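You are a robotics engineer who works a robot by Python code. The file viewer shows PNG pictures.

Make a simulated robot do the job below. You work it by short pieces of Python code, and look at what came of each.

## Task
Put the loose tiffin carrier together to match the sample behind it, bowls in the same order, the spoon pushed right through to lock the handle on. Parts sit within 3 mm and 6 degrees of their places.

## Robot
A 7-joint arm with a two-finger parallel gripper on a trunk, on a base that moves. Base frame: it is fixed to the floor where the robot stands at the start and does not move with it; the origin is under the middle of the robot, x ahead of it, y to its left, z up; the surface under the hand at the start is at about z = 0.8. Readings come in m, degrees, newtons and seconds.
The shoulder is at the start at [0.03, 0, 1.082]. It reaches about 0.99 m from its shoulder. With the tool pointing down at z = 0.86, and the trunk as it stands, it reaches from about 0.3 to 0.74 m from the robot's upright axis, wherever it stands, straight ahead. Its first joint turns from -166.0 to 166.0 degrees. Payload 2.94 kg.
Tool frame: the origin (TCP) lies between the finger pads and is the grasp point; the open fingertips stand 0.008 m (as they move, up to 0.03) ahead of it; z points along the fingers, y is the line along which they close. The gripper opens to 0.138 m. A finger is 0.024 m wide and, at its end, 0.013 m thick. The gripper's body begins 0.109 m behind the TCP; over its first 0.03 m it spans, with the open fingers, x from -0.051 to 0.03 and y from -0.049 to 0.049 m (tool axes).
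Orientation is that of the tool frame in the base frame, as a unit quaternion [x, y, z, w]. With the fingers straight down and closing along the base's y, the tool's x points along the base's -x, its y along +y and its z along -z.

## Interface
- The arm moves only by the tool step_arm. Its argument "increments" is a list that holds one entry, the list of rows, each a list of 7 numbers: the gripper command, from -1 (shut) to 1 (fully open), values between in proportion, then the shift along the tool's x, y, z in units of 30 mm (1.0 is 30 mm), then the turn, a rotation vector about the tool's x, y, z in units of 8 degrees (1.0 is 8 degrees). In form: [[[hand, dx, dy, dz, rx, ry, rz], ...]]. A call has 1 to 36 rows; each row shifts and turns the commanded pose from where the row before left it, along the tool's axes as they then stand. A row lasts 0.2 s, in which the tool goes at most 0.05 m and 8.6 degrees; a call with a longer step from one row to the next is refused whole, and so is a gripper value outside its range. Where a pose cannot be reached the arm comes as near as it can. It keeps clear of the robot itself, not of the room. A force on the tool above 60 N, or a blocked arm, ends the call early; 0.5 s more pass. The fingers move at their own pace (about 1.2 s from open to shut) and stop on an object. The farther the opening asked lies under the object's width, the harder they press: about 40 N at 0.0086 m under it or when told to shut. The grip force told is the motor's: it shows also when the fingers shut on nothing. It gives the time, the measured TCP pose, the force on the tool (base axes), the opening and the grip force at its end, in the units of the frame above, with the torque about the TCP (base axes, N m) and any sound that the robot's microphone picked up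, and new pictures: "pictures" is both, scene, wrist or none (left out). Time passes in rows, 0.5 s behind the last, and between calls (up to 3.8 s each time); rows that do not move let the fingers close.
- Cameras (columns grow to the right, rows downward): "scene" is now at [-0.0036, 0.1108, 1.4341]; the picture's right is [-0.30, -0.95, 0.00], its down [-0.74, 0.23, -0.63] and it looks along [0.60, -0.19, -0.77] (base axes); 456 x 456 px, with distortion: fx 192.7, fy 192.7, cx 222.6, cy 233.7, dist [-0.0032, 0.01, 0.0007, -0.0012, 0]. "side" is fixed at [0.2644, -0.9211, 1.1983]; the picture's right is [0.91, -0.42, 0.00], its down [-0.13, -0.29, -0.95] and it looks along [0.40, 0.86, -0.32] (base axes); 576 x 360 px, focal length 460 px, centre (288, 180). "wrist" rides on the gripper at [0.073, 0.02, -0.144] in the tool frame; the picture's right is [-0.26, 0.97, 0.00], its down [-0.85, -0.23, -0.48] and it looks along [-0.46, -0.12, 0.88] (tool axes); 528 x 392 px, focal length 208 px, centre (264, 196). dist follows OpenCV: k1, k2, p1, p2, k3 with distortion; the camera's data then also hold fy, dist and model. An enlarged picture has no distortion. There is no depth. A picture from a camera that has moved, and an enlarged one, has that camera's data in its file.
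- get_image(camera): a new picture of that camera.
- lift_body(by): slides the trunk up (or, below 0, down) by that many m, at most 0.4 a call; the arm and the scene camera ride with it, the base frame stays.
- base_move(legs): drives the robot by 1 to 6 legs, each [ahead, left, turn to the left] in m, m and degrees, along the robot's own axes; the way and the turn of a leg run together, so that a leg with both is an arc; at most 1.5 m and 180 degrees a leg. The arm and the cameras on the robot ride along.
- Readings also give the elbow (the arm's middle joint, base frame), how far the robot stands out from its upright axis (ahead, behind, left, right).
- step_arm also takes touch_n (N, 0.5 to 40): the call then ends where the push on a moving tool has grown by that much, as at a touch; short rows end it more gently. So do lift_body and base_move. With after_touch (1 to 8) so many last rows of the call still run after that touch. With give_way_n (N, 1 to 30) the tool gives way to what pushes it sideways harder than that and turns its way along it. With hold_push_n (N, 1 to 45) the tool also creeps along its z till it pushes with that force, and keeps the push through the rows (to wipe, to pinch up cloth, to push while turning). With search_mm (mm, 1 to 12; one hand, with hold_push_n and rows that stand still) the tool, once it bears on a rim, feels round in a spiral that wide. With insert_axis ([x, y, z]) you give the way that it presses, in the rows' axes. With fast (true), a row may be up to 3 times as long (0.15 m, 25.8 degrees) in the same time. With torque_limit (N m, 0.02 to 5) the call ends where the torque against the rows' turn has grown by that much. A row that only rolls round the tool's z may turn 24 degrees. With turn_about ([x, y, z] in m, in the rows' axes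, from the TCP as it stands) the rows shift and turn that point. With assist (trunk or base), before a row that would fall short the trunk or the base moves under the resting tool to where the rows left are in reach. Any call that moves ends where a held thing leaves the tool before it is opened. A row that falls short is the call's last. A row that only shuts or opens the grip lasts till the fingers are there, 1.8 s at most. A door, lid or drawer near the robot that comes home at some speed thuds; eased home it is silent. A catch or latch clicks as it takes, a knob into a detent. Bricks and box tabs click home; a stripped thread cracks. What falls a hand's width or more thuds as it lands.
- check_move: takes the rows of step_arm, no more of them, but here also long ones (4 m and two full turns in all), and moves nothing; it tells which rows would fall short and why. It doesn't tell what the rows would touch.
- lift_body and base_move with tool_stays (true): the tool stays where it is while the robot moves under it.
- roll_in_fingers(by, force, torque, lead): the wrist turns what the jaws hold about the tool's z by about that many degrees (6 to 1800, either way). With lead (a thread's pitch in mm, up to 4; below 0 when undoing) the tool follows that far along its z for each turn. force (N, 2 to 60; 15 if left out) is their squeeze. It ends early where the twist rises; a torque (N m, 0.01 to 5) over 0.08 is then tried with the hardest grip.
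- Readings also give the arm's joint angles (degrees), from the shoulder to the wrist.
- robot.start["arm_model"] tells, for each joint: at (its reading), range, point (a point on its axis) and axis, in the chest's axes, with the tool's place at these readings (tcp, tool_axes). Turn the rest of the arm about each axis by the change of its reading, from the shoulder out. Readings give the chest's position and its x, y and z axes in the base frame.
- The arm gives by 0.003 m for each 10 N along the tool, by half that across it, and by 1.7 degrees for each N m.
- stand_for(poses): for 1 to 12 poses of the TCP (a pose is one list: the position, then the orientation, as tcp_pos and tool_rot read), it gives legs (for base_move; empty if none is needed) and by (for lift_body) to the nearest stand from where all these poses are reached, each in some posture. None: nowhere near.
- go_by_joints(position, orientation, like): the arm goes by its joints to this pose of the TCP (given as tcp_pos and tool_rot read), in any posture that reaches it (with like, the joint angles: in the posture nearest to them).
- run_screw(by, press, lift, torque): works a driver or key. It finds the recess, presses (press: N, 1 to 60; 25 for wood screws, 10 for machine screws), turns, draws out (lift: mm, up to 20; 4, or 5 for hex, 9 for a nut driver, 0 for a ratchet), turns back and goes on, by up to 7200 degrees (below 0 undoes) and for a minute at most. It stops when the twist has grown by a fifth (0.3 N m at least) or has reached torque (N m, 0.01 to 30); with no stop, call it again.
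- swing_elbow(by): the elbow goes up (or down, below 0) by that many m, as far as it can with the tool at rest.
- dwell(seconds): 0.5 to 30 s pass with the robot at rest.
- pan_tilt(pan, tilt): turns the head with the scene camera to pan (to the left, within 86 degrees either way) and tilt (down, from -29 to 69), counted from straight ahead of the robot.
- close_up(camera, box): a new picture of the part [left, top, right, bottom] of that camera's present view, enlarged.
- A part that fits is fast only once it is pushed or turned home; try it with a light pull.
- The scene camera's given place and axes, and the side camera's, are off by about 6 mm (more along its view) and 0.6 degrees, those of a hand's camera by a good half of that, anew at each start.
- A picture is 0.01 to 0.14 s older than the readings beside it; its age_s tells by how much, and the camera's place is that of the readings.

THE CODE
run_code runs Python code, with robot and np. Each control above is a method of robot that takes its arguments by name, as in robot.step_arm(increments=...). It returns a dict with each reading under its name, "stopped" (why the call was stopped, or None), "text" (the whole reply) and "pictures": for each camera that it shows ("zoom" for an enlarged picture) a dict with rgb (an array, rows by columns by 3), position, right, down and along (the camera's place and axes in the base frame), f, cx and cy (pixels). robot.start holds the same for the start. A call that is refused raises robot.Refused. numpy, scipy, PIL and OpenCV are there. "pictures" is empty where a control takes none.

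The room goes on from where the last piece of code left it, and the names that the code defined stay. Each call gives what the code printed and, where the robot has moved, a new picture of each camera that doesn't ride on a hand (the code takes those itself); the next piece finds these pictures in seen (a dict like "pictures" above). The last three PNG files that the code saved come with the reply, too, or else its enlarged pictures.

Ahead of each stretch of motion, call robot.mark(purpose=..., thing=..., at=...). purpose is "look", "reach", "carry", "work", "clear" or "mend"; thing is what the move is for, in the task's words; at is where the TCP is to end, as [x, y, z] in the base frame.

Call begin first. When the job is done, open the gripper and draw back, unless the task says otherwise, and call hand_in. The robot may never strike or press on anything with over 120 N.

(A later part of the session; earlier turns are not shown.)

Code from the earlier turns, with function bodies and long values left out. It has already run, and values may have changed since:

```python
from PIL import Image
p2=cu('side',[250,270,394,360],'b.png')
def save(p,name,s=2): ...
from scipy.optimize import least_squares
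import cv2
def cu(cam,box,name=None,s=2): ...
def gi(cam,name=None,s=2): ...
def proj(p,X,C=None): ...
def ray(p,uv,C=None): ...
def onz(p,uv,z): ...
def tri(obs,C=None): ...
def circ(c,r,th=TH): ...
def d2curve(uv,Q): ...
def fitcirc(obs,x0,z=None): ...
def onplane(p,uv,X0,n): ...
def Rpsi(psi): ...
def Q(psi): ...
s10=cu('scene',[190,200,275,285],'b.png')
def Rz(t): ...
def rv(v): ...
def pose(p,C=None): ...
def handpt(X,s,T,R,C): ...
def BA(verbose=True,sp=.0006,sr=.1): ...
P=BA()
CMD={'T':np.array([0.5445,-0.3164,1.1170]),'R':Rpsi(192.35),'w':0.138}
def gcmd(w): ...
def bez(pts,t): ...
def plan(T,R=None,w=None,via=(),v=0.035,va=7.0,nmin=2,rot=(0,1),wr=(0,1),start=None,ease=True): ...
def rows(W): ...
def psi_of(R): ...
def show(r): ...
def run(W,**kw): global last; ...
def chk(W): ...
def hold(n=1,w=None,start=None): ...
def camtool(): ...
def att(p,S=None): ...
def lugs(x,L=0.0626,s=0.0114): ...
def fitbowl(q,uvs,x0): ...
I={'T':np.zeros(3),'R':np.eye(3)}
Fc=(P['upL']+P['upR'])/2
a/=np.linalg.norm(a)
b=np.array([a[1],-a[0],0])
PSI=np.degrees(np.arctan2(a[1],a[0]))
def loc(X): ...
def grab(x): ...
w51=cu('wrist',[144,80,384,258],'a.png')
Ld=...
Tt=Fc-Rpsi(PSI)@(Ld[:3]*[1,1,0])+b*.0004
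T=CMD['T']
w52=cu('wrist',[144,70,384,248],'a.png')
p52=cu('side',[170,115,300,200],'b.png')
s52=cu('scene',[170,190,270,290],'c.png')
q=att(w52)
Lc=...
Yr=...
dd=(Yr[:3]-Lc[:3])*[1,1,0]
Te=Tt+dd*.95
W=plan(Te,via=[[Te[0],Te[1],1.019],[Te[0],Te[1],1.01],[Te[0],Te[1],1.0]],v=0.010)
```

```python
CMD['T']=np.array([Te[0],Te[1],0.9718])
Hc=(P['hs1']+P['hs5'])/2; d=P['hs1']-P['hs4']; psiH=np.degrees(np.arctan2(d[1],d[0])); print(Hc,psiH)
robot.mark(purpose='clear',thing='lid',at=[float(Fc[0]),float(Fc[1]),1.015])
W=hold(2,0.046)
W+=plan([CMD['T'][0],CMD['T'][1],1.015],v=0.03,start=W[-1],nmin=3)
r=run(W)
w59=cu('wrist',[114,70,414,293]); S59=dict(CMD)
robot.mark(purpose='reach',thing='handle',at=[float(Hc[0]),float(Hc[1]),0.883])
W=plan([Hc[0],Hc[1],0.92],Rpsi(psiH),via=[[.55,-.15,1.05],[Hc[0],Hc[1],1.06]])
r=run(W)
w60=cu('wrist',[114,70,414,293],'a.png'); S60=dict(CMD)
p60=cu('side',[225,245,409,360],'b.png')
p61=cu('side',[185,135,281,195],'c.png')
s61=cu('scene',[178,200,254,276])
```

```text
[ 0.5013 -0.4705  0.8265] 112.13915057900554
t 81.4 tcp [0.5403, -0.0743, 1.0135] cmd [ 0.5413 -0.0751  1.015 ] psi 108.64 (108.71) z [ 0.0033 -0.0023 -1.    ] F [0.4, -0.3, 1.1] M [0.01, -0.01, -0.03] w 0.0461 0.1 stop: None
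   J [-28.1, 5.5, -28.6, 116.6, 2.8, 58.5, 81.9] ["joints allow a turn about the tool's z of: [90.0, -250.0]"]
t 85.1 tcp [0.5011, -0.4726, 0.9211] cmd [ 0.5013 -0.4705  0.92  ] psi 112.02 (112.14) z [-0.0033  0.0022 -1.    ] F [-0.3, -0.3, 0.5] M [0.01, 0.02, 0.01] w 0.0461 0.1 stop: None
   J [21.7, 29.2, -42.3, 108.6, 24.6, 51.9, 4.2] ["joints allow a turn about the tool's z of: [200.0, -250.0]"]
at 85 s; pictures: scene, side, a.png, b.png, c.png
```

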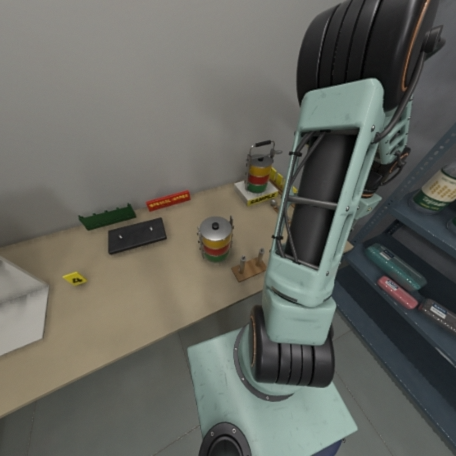

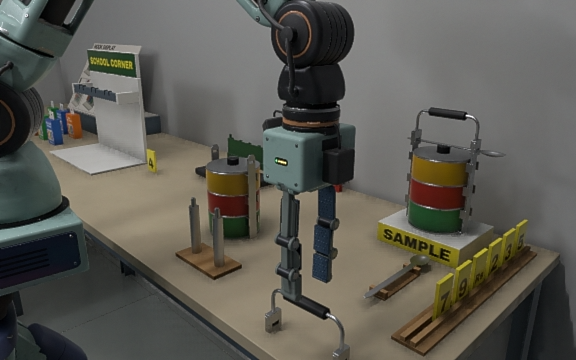

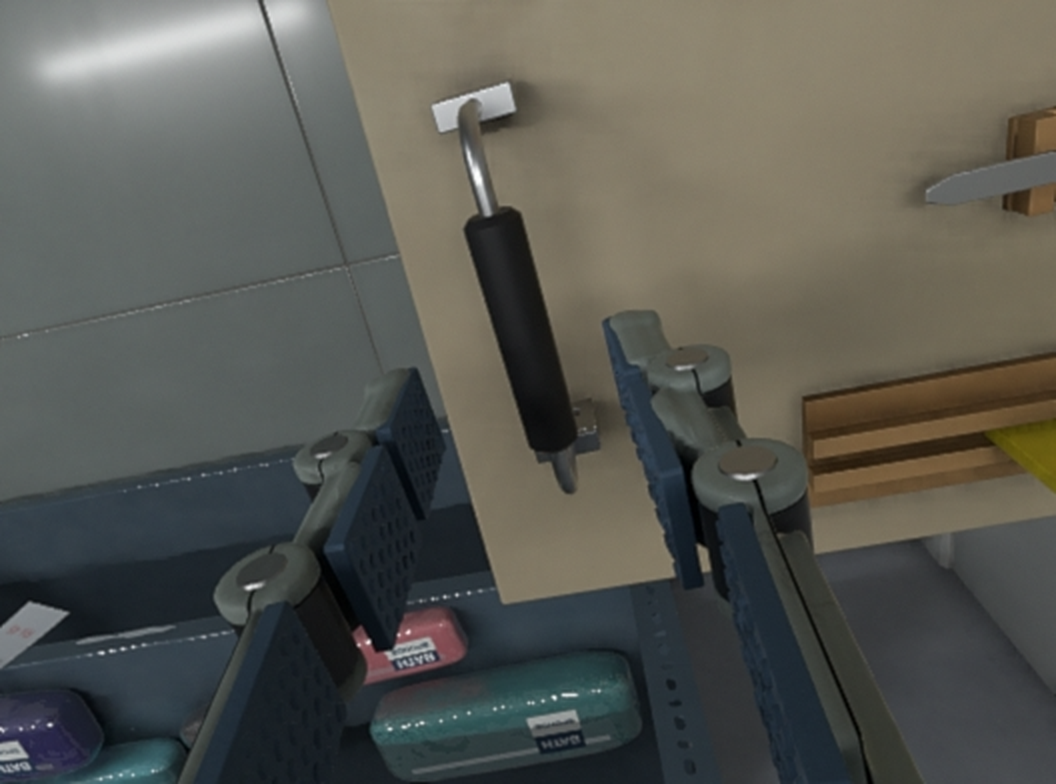

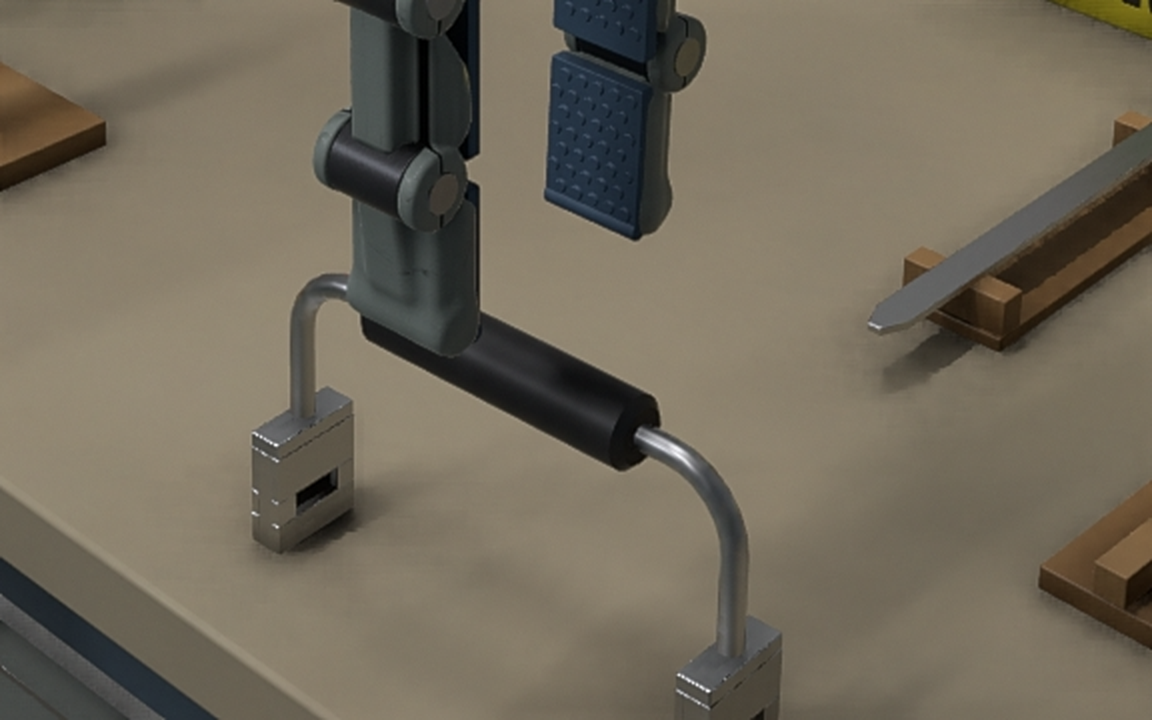

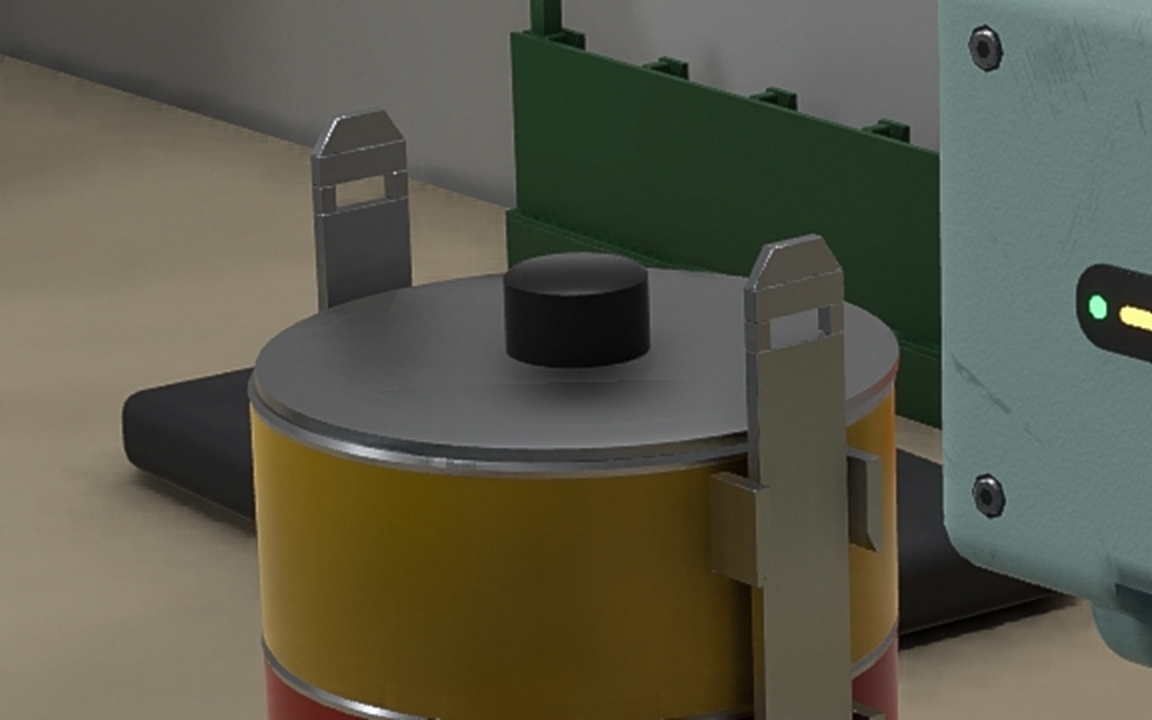

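```python
ah=np.array([np.cos(np.radians(psiH)),np.sin(np.radians(psiH)),0]); bh=np.array([ah[1],-ah[0],0])
def hl(X): d=np.array(X)-Hc; return np.round(np.array([d@ah,d@bh,X[2]])*1000,1)
q=att(w60)
print('near socket',[hl(onz(q,uv,.8264)) for uv in [(432,106),(510,83),(516,111),(440,133)]])
print('far socket',[hl(onz(q,uv,.8264)) for uv in [(539,462),(599,446)]])
print('grip axis z',hl(onplane(p60,(640,434),Hc,bh)),hl(onplane(p2,(618,357),Hc,bh)))
print('grip edges',[hl(onz(q,uv,.865)) for uv in [(464,231),(521,214),(529,443),(577,434)]])
print('pins side',[hl(onplane(p60,uv,Hc-ah*.0136,ah)) for uv in [(443,193),(687,57)]],'tip',hl(onplane(p60,(637,240),Hc-ah*.012,ah)))
print('pins side by z',[hl(onz(p60,uv,.9285)) for uv in [(443,193),(687,57)]])
X0=Hc+ah*(0.0583-.0039)
print('socket face',[hl(onplane(p2,uv,X0,ah)) for uv in [(157,371),(250,312),(159,506),(251,447),(178,432),(231,398),(179,459),(231,424),(157,388)]])
print('knob top',loc(onplane(p61,(577,274),Fc,a)))
print('slotR',[loc(onplane(p61,uv,P['upR']-a*.0013,a)) for uv in [(770,318),(831,306),(771,346),(832,333)]])
print('slotL',[loc(onplane(p61,uv,P['upL']-a*.0013,a)) for uv in [(335,183),(394,172),(336,210),(395,198)]])
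```

```text
near socket [array([ 64.8,  -9.6, 826.4]), array([ 64.7,  13.9, 826.4]), array([ 57.2,  13.6, 826.4]), array([ 57.3,  -9.7, 826.4])]
far socket [array([-59.1,  -9.7, 826.4]), array([-58.2,  13.1, 826.4])]
grip axis z [-34.4   0.  865.2] [-34.5   0.  864.7]
grip edges [array([ 35.6,  -6. , 865. ]), array([ 35.9,   9.6, 865. ]), array([-30. ,  -5.9, 865. ]), array([-30.8,   8.9, 865. ])]
pins side [array([-13.6, -35.6, 925.3]), array([-13.6,  39.3, 925.1])] tip [-12.   26.7 887.6]
pins side by z [array([-17.2, -39.7, 928.5]), array([-17.5,  33.9, 928.5])]
socket face [array([ 54.4, -11.2, 826.1]), array([ 54.4,  11.9, 826.4]), array([ 54.4, -11. , 798.9]), array([ 54.4,  12.1, 798.7]), array([ 54.4,  -6.2, 811.4]), array([ 54.4,   7. , 811.4]), array([ 54.4,  -6. , 805.8]), array([ 54.4,   7. , 806.1]), array([ 54.4, -11.2, 822.8])]
knob top [ -0.   2. 954.]
slotR [array([-59.5,  -5.5, 960.2]), array([-59.5,   7. , 959.7]), array([-59.5,  -5.4, 955.6]), array([-59.5,   7.1, 955.2])]
slotL [array([ 56.9,  -6. , 960.3]), array([ 56.9,   6.3, 960.1]), array([ 56.9,  -6.1, 955.5]), array([ 56.9,   6.3, 955.5])]
at 85 s; pictures: none, as the robot has not moved
```

```python
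Tg=Hc+ah*.0027+bh*.00165; Tg[2]=0.884
W=plan(Tg,Rpsi(psiH-0.1),v=0.012)
W+=hold(1,0.034,W[-1])+hold(1,0.023,W[-1])+hold(1,0.018,W[-1])+hold(1,0.014,W[-1])+hold(2,0.009,W[-1])
r=run(W)
w62=cu('wrist',[114,70,414,293],'a.png')
p62=cu('side',[225,245,409,360],'b.png')
```

```text
t 88.9 tcp [0.5021, -0.4669, 0.8829] cmd [ 0.5018 -0.4673  0.884 ] psi 112.02 (112.04) z [ 0.0028  0.0005 -1.    ] F [0.8, 0.1, -0.1] M [0.01, 0.01, 0.0] w 0.0156 24.0 stop: None
   J [23.4, 32.1, -39.3, 111.2, 28.1, 46.4, 2.0] ['mean force: [-0.05, 0.08, 0.12]', "joints allow a turn about the tool's z of: [200.0, -250.0]"]
at 89 s; pictures: scene, side, a.png, b.png
```

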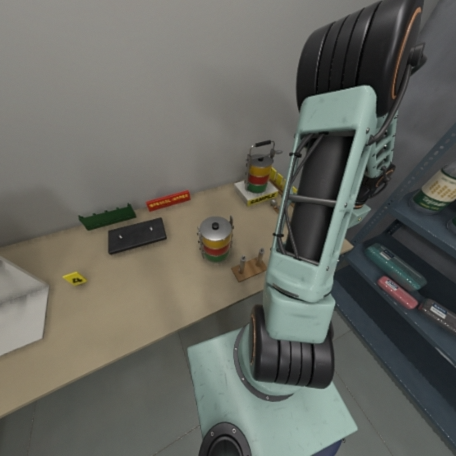

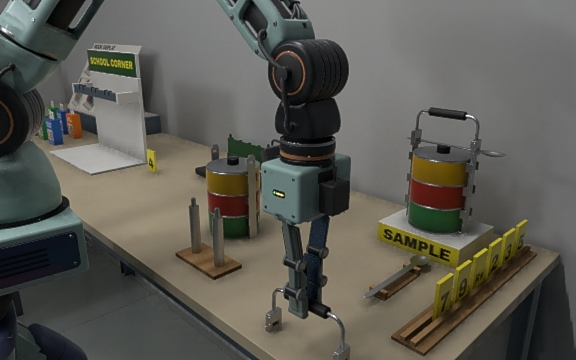

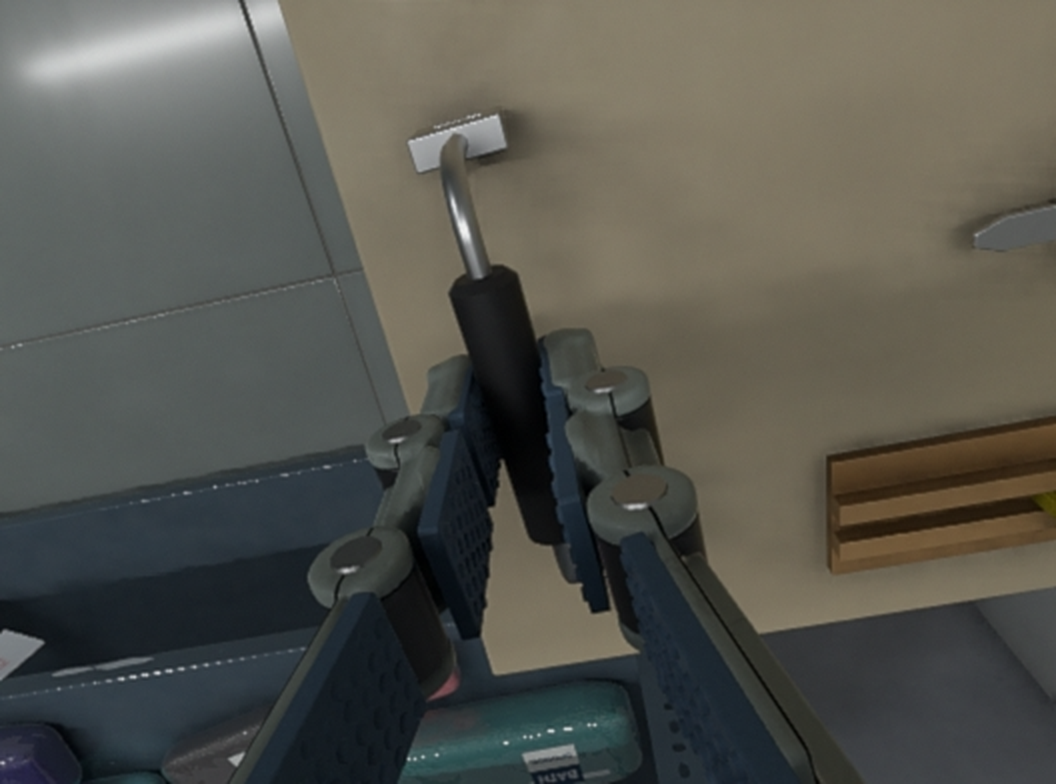

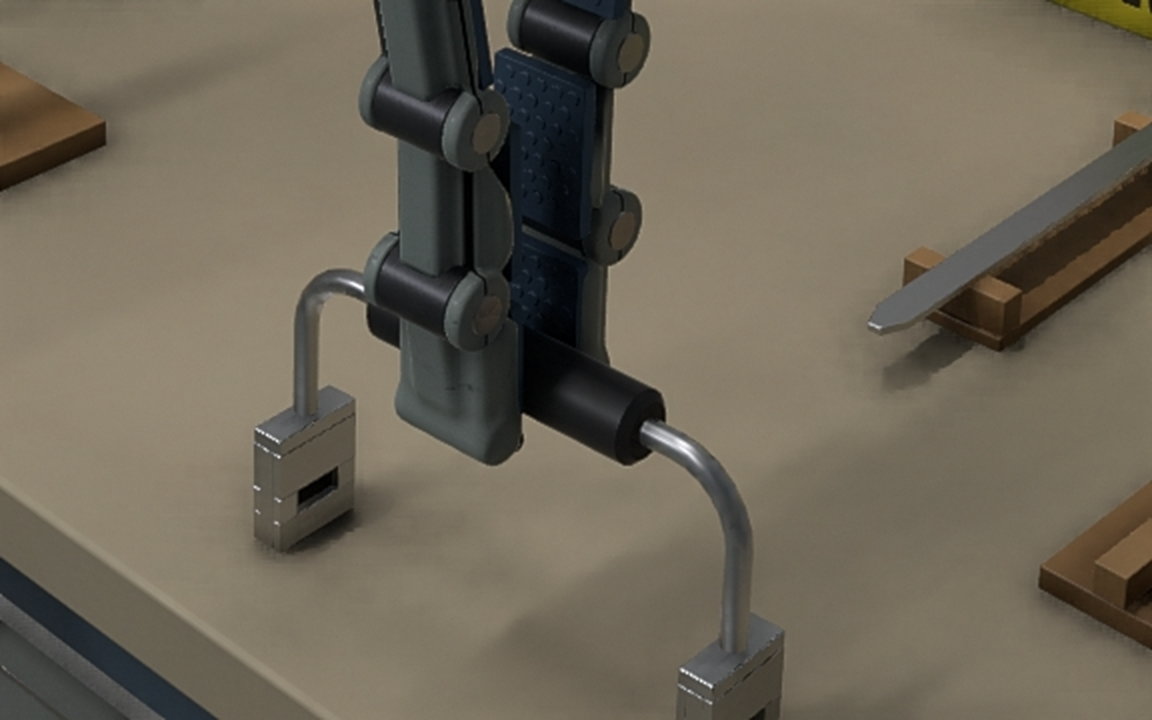

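```python
w63=cu('wrist',[200,90,288,155],'a.png')
qt=att(w62,I)
print([np.round(onz(qt,uv,.0564)*1000,1) for uv in [(408,141),(499,113),(507,147),(417,174)]])
print([np.round(onz(qt,uv,.018)*1000,1) for uv in [(449,294),(517,274),(530,538)]])
print('pins side',[hl(onplane(p62,uv,Hc-ah*.0136,ah)) for uv in [(488,314),(622,232),(486,133),(631,50)]])
print('socket face',[hl(onplane(p62,uv,X0,ah)) for uv in [(280,442),(356,398),(279,549),(354,505)]])
print('before',[hl(onplane(p60,uv,X0,ah)) for uv in [(278,445),(353,399),(277,552),(353,505)]])
```

```text
[array([ 60. , -13.1,  56.4]), array([60.3, 10.6, 56.4]), array([52.3, 10.4, 56.4]), array([ 52. , -13.5,  56.4])]
[array([30.4, -8.2, 18. ]), array([30.8,  7.5, 18. ]), array([-38.3,  -8. ,  18. ])]
pins side [array([-13.6, -22.1, 893.4]), array([-13.6,  19.4, 893.3]), array([-13.6, -23.5, 933. ]), array([-13.6,  20.5, 933.8])]
socket face [array([ 54.4, -10.9, 827.2]), array([ 54.4,  13.2, 826.5]), array([ 54.4, -11.6, 800.1]), array([ 54.4,  12.5, 798.8])]
before [array([ 54.4, -11.6, 826.8]), array([ 54.4,  12.2, 826.7]), array([ 54.4, -12.2, 799.7]), array([ 54.4,  12.2, 799. ])]
at 89 s; pictures: a.png
```

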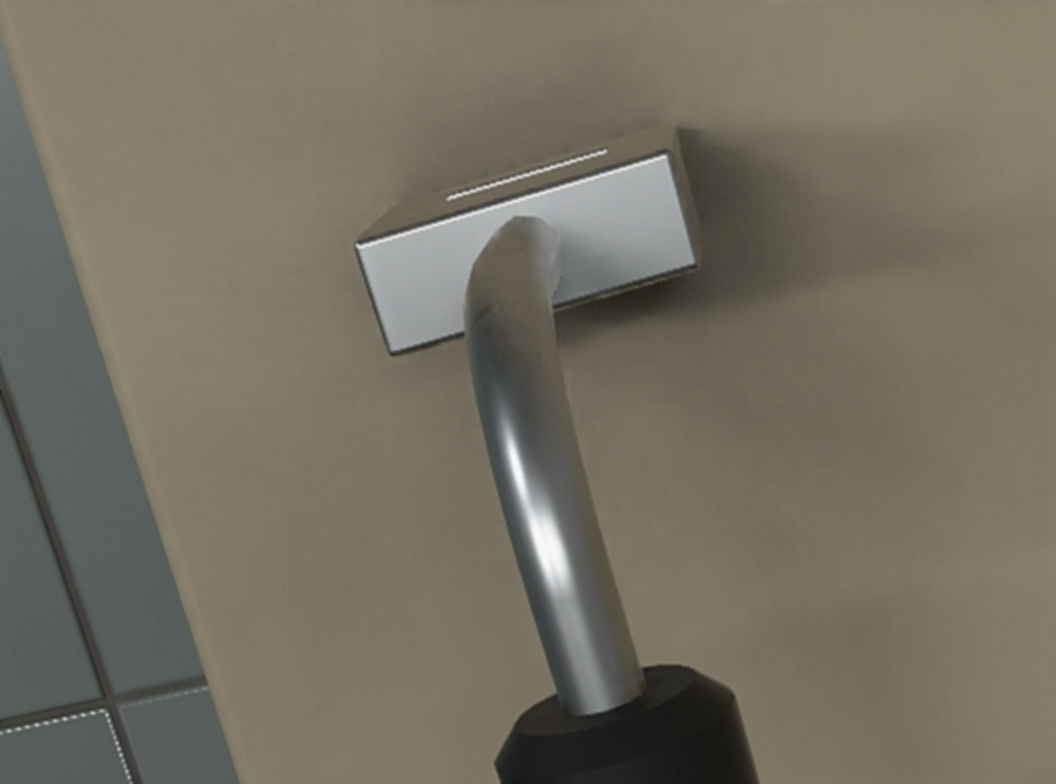

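```python
Hb=np.array([-.002,-.0021,.0838])
Rt=Rpsi(109.05)@rv([np.radians(-1.3),0,0])
Ft=Fc+b*.00045; Ft[2]=0.9775
Tt=Ft-Rt@Hb-a*.0008
robot.mark(purpose='carry',thing='handle',at=[float(Tt[0]),float(Tt[1]),1.032])
T=CMD['T']
W=plan(Tt,Rt,via=[[T[0],T[1],1.05],[.55,-.36,1.13],[Tt[0],Tt[1],1.12]],v=0.03)
print(np.array([loc(p['T']+p['R']@Hb) for p in W]))
r=run(W)
w64=cu('wrist',[200,85,288,150],'a.png')
p64=cu('side',[185,110,281,170],'b.png')
s64=cu('scene',[178,185,254,261],'c.png')
```

```text
[[-360.9 -164.   805.1]
 [-360.5 -163.6  819.9]
 [-358.3 -161.7  844.4]
 [-352.7 -157.3  873.1]
 [-343.5 -150.7  900.4]
 [-330.3 -142.   925.4]
 [-313.3 -131.8  947.4]
 [-293.2 -120.4  965.9]
 [-270.7 -108.6  981.1]
 [-246.5  -96.5  993.1]
 [-221.1  -84.5 1002.5]
 [-194.8  -72.7 1009.4]
 [-167.9  -61.2 1014.2]
 [-140.6  -50.  1017. ]
 [-113.1  -39.2 1017.7]
 [ -85.4  -28.7 1016.4]
 [ -57.8  -18.7 1012.6]
 [ -30.7   -9.3 1005.2]
 [ -10.    -2.5  994. ]
 [  -1.5    0.2  982.4]
 [  -0.8    0.4  977.5]]
t 93.5 tcp [0.5391, -0.074, 1.0623] cmd [ 0.5404 -0.0741  1.0613] psi 109.06 (109.05) z [ 0.0219  0.0065 -0.9997] F [-0.6, 0.0, -1.0] M [-0.01, -0.03, 0.01] w 0.0156 23.3 stop: None
   J [-22.8, 1.1, -22.2, 112.5, 0.6, 65.1, 83.8] ["joints allow a turn about the tool's z of: [80.0, -250.0]"]
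at 93 s; pictures: scene, side, a.png, b.png, c.png
```

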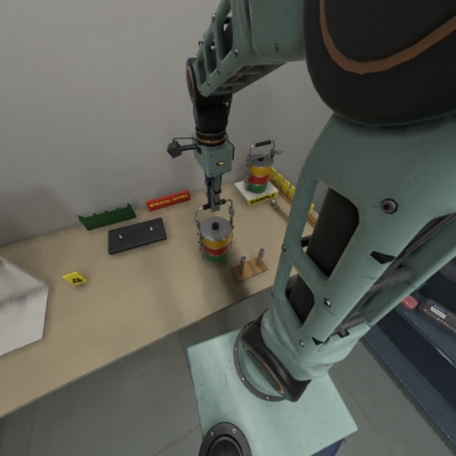

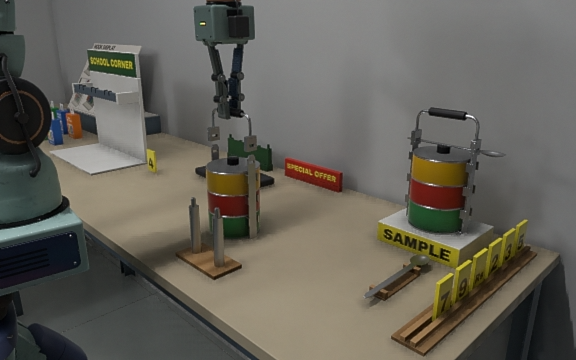

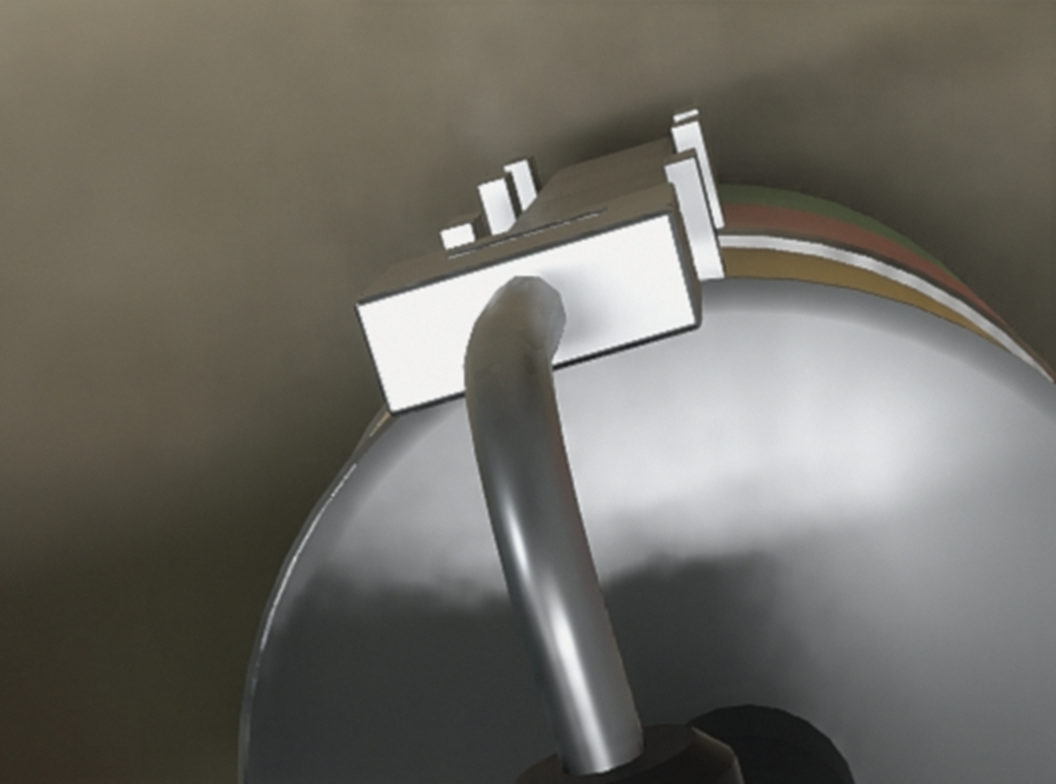

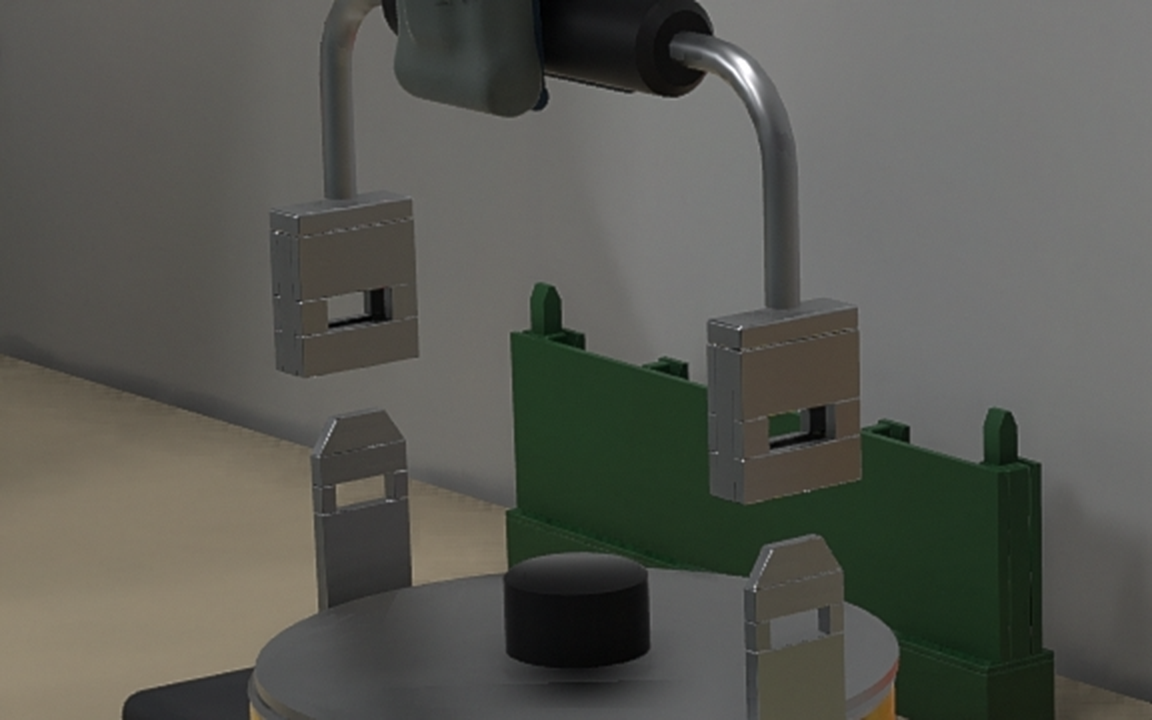

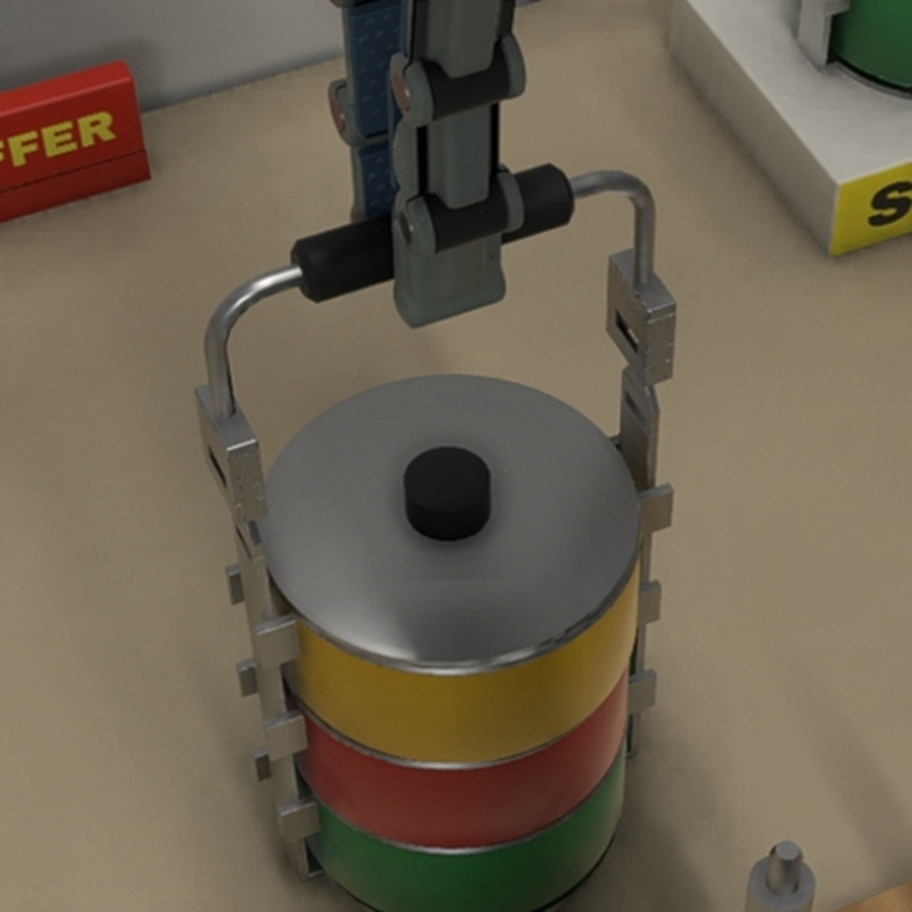

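```python
from PIL import ImageDraw
def crop(p,box,k=4,lines=(),gain=1.0):
    # box in 2x display coordinates; k = extra magnification
    im=Image.fromarray(np.clip(p['rgb']*gain,0,255).astype(np.uint8)); x0,y0,x1,y1=box
    im=im.resize(((x1-x0)*k,(y1-y0)*k),Image.BICUBIC,box=(x0/2,y0/2,x1/2,y1/2)); d=ImageDraw.Draw(im)
    for L,col in lines:
        uv=(proj(p,np.array(L))-[x0,y0])*k; d.line([tuple(u) for u in uv],fill=col,width=1)
    return im
def mont(ims,name):
    M=Image.new('RGB',(sum(i.width for i in ims),max(i.height for i in ims))); x=0
    for i in ims: M.paste(i,(x,0)); x+=i.width
    M.save(name)
print(s61['position'],s64['position'],s10['position'],s61['along'],s64['along'])
mont([crop(s64,(180,370,290,550),5,gain=1.4),crop(s64,(590,235,700,415),5,gain=1.4)],'a.png')
mont([crop(s61,(200,280,310,460),5,gain=1.4),crop(s61,(590,160,700,340),5,gain=1.4)],'b.png')
g1=cv2.cvtColor(s61['rgb'],cv2.COLOR_RGB2GRAY).astype(np.float32); g2=cv2.cvtColor(s64['rgb'],cv2.COLOR_RGB2GRAY).astype(np.float32)
print(cv2.phaseCorrelate(g1[200:366,100:420],g2[290:456,100:420]),s64['cy']-s61['cy'],s64['cx']-s61['cx'],s61['f'],s64['f'])
```

```text
[ 0.1116 -0.0604  1.4353] [ 0.1117 -0.0604  1.4353] [ 0.1115 -0.0603  1.4341] [ 0.6311 -0.0575 -0.7736] [ 0.6311 -0.0575 -0.7736]
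((-0.04114715626340626, 0.0932060214397552), 0.7157863822248247) 90.00000000000003 0.0 1155.4 1155.4
at 93 s; pictures: a.png, b.png
```

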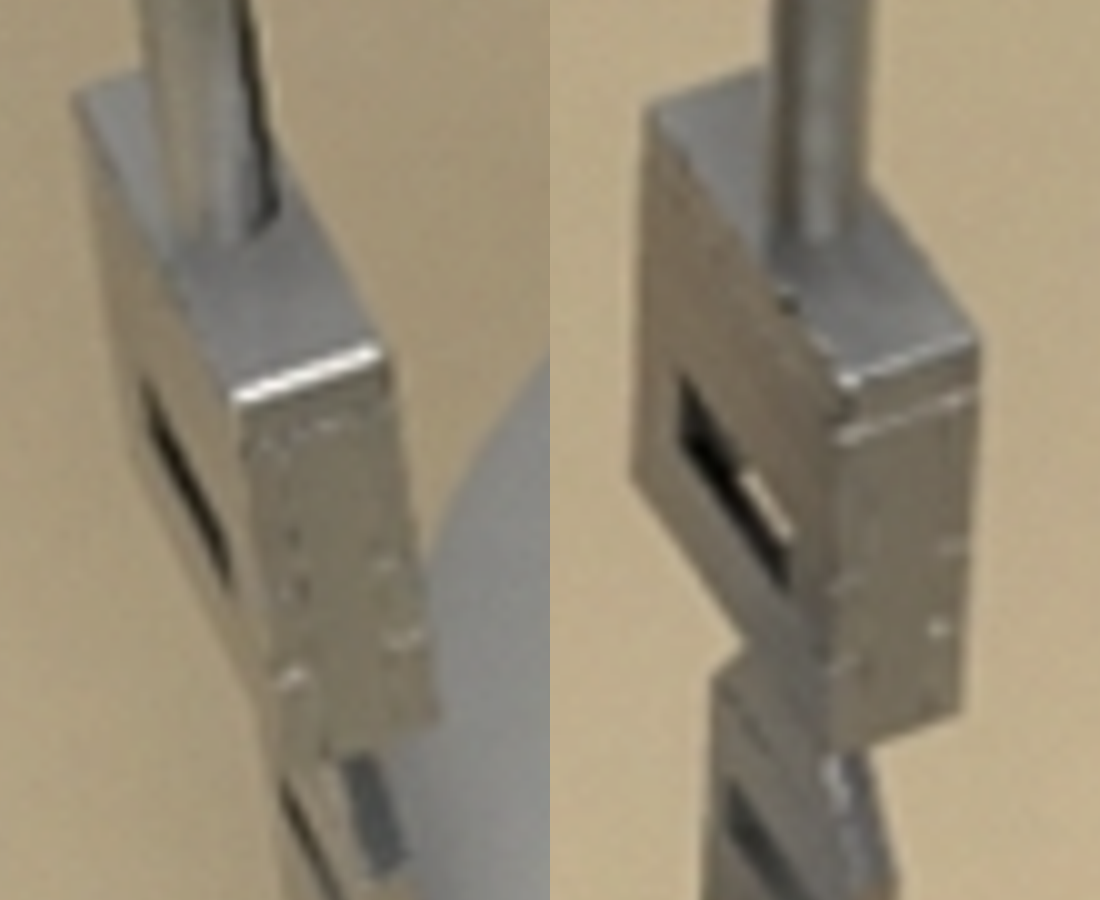

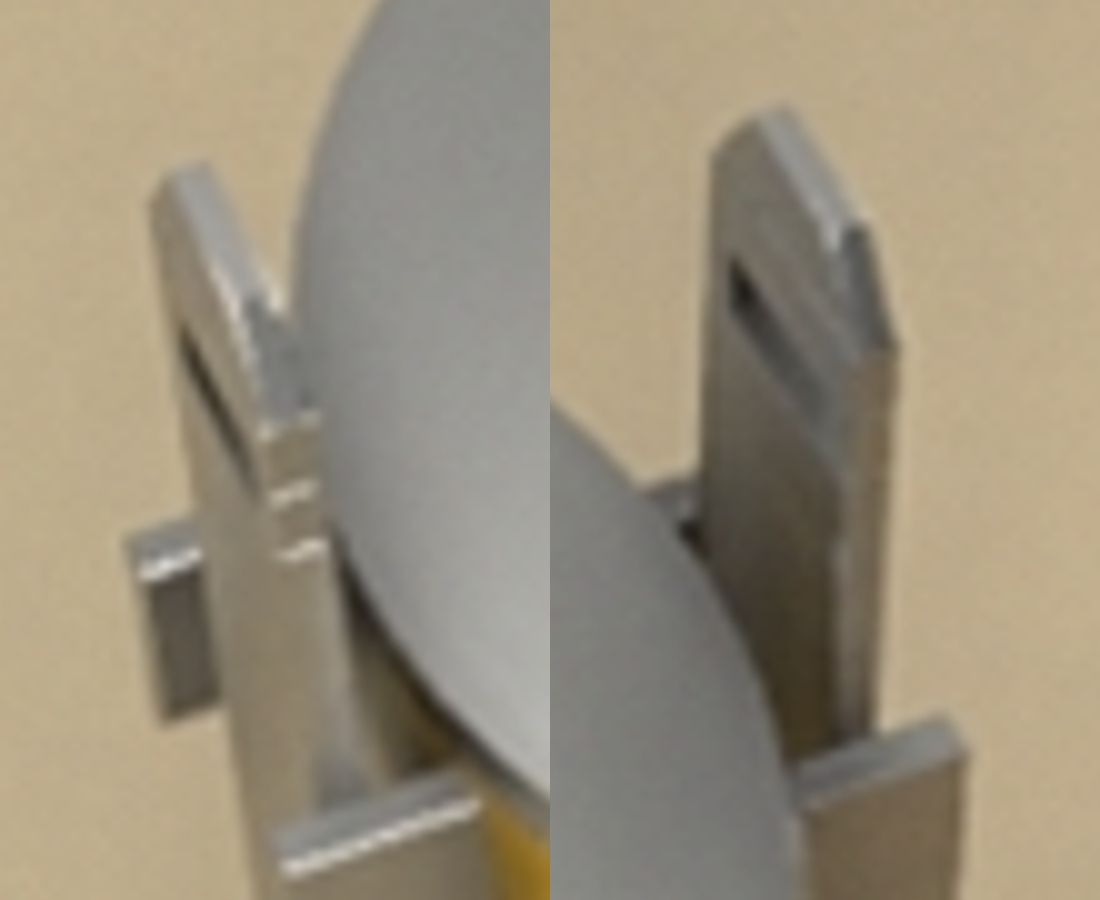

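```python
FB=np.array([a,b,[0,0,1.]]).T
def hp(s,i,j,k): return np.array([s*.05825+i*.004,j*.012,k*.0275])
def fitrigid(obs,x0):
    def X(x,m): return np.array([Fc[0],Fc[1],0])+FB@(x[:3]+rv(x[3:])@m)
    s=least_squares(lambda x:np.concatenate([proj(p,X(x,m))-uv for p,m,uv in obs]),x0,x_scale=.001)
    print(np.round(s.x[:3]*1000,2),np.degrees(s.x[3:]),np.round(s.fun,1)); return s.x
obs=[(s64,hp(1,1,1,1),(194.4,389)),(s64,hp(1,1,-1,1),(226.4,450.4)),(s64,hp(1,-1,-1,1),(257.2,439.6)),(s64,hp(1,-1,-1,0),(268.2,513.6)),
(s64,hp(-1,1,1,1),(609,256.4)),(s64,hp(-1,1,-1,1),(648,311.6)),(s64,hp(-1,-1,-1,1),(676.4,301.6)),(s64,hp(-1,-1,-1,0),(672.2,377.4)),(s64,hp(-1,1,1,0),(606.2,330.6)),
(p64,hp(1,1,-1,1),(269,210)),(p64,hp(1,-1,-1,1),(297,217)),(p64,hp(1,-1,1,1),(413,197)),(p64,hp(1,-1,1,0),(419,357)),(p64,hp(1,-1,-1,0),(303,377)),(p64,hp(1,1,-1,0),(276,370)),
(p64,hp(-1,1,-1,1),(707,320)),(p64,hp(-1,-1,-1,1),(740,328)),(p64,hp(-1,-1,1,1),(859,306)),(p64,hp(-1,-1,1,0),(862,478)),(p64,hp(-1,-1,-1,0),(743,503)),(p64,hp(-1,1,-1,0),(710,492))]
xh=fitrigid(obs,[0,0,.978,0,0,0])
uL=tri([(s61,(244,326.4)),(p64,(360,411))]); uR=tri([(s61,(642,193.6)),(p64,(793,538))])
print(loc(uL),loc(uR),loc(tri([(s61,(258,364.6)),(p64,(316,455))])),loc(tri([(s61,(655.2,230.4)),(p64,(750,590))])))
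print('sockets',[np.round((xh[:3]+rv(xh[3:])@hp(s,0,0,0))*1000,2) for s in (1,-1)])
```

```text
[  0.47  -0.59 980.35] [-0.673   0.0793 -0.3565] [-0.7 -1.  -0.2  0.6 -0.5  1.3 -0.9  1.  -0.3 -1.6  1.2 -0.1  0.3  0.8  0.3 -0.2  0.7 -0.8  0.2 -0.3 -0.2 -0.3  0.3  1.6 -0.3 -0.6  0.4  0.  -0.1
 -0.8  0.2 -0.1  0.3  0.3  0.2  0.5 -1.2 -0.4  0.1 -0.7  0.3  1. ]
[ 57.2  -0.1 971.7] [-59.   -0.1 972. ] [ 57.3  -9.3 965.7] [-59.   -8.9 965.4]
sockets [array([ 58.71,  -0.96, 980.28]), array([-57.78,  -0.23, 980.43])]
at 93 s; pictures: none, as the robot has not moved
```

```python
cur=CMD['T']+CMD['R']@Hb
Rt=Rpsi(108.75)@rv([np.radians(-1.85),0,0])
Tt=cur-a*.00137+b*.0005+[0,0,-.006]-Rt@Hb
r=run(plan(Tt,Rt,nmin=3))
p65=cu('side',[185,110,281,170],'b.png')
s65=cu('scene',[178,185,254,261]); s65['position']=s64['position']; s65['_R']=s64['_R']
mont([crop(s65,(180,385,290,565),5,gain=1.4),crop(s65,(590,250,700,430),5,gain=1.4)],'a.png')
```

```text
t 94.3 tcp [0.5404, -0.0745, 1.0553] cmd [ 0.5406 -0.0755  1.0553] psi 108.48 (108.75) z [ 0.0319  0.0066 -0.9995] F [1.0, 0.6, -0.8] M [0.01, 0.01, 0.02] w 0.0156 23.7 stop: None
   J [-22.6, 1.4, -22.3, 113.6, 0.5, 63.4, 84.0] ["joints allow a turn about the tool's z of: [80.0, -250.0]"]
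at 94 s; pictures: scene, side, b.png, a.png
```

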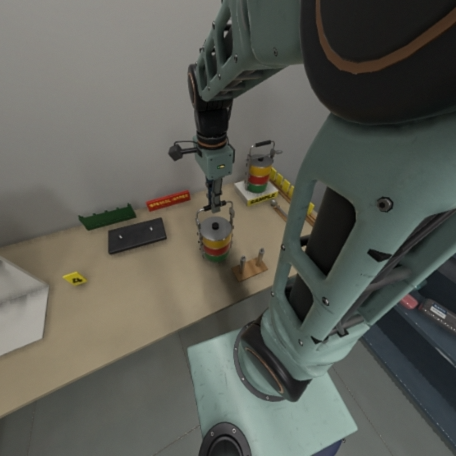

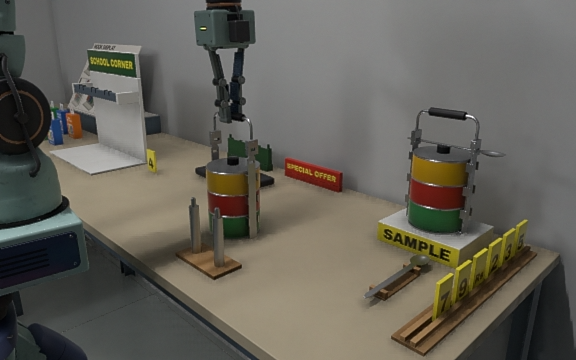

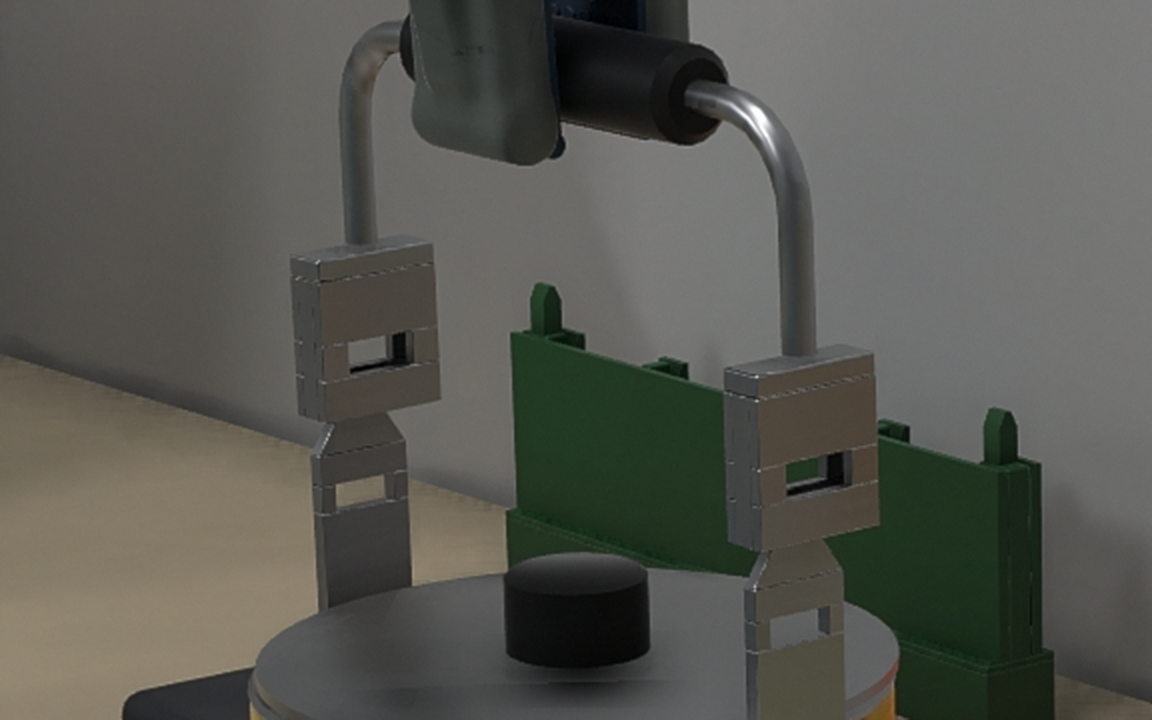

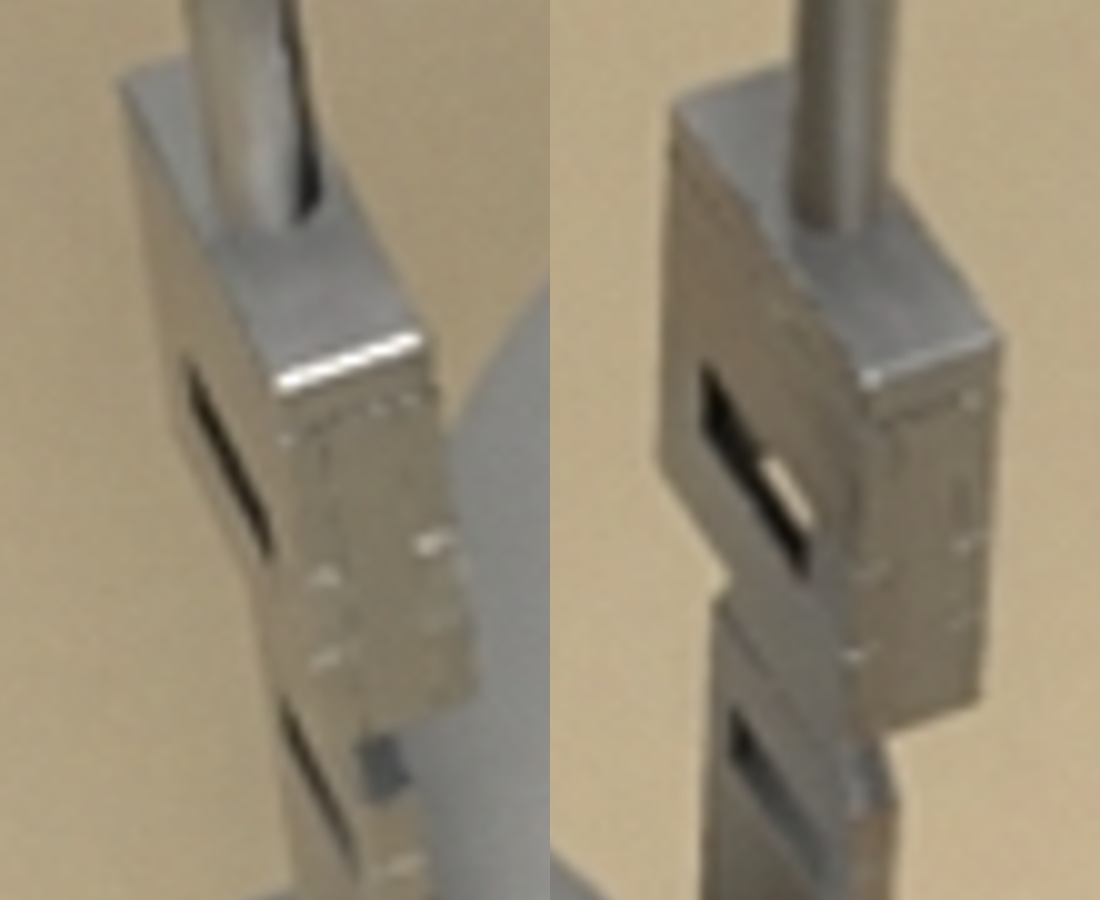

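```python
cl=lambda u,v:(180+u/5,385+v/5); cr=lambda u,v:(590+(u-550)/5,250+v/5)
obs=[(s65,hp(1,1,1,1),cl(118,80)),(s65,hp(1,1,-1,1),cl(275,387)),(s65,hp(1,-1,-1,1),cl(427,334)),(s65,hp(1,-1,-1,0),cl(481,698)),
(s65,hp(-1,1,1,1),cr(672,102)),(s65,hp(-1,1,-1,1),cr(862,380)),(s65,hp(-1,-1,-1,1),cr(1004,331)),(s65,hp(-1,-1,-1,0),cr(982,704)),(s65,hp(-1,1,1,0),cr(657,466)),
(p65,hp(1,1,-1,1),(289,256)),(p65,hp(1,-1,-1,1),(318,262)),(p65,hp(1,-1,1,1),(433,242)),(p65,hp(1,-1,1,0),(441,400)),(p65,hp(1,-1,-1,0),(326,422)),(p65,hp(1,1,-1,0),(298,414)),
(p65,hp(-1,1,-1,1),(723,367)),(p65,hp(-1,-1,-1,1),(757,375)),(p65,hp(-1,-1,1,1),(875,351)),(p65,hp(-1,-1,1,0),(879,524)),(p65,hp(-1,-1,-1,0),(762,551)),(p65,hp(-1,1,-1,0),(728,540))]
xh=fitrigid(obs,[0,0,.978,0,0,0])
print('sockets',[np.round((xh[:3]+rv(xh[3:])@hp(s,0,0,0))*1000,2) for s in (1,-1)], 'tips',loc(uL),loc(uR))
```

```text
[ -1.96   1.34 972.88] [-0.2084  0.2936  0.1206] [-0.3 -0.9 -0.1  1.  -0.4  1.7 -1.   0.5 -0.2 -1.3  1.2  0.2  0.1  1.1  0.2 -0.7  0.7 -1.   1.  -0.7 -0.5  0.4  0.9  0.7 -0.5 -0.4 -0.8 -0.2  0.
 -0.1  0.9  0.6 -0.3  1.1  0.8  1.5 -0.2 -1.2 -1.2 -1.7  0.4 -0.2]
sockets [array([ 56.29,   1.46, 972.58]), array([-60.21,   1.22, 973.18])] tips [ 57.2  -0.1 971.7] [-59.   -0.1 972. ]
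at 94 s; pictures: none, as the robot has not moved
```

```python
T1_=CMD['T']+a*.0008-b*.0011
W=plan(T1_,nmin=1)
W+=plan(T1_+[0,0,-.006],v=0.002,start=W[-1],ease=False)
W+=plan(T1_+[0,0,-.027],v=0.004,start=W[-1],ease=False)
r=run(W,touch_n=3.5)
p66=cu('side',[185,110,281,170],'b.png')
s66=cu('scene',[178,185,254,261],'a.png'); s66['position']=s64['position']; s66['_R']=s64['_R']
```

```text
t 97.2 tcp [0.5403, -0.0756, 1.0308] cmd [ 0.5403 -0.0756  1.0308] psi 108.48 (108.75) z [ 0.0303  0.0078 -0.9995] F [0.0, 0.9, 1.2] M [0.06, 0.07, 0.03] w 0.0156 23.9 stop: stopped in row 11: the force on the tool changed by as much as was asked; the commanded pose now lies on the row's line, as far along as the tool got
   J [-22.2, 2.8, -22.2, 116.3, 1.4, 59.3, 83.3] ["joints allow a turn about the tool's z of: [90.0, -250.0]", "stopped in row 11: the force on the tool changed by as much as was asked; the commanded pose now lies on the row's line, as far along as the tool got"]
at 97 s; pictures: scene, side, b.png, a.png
```

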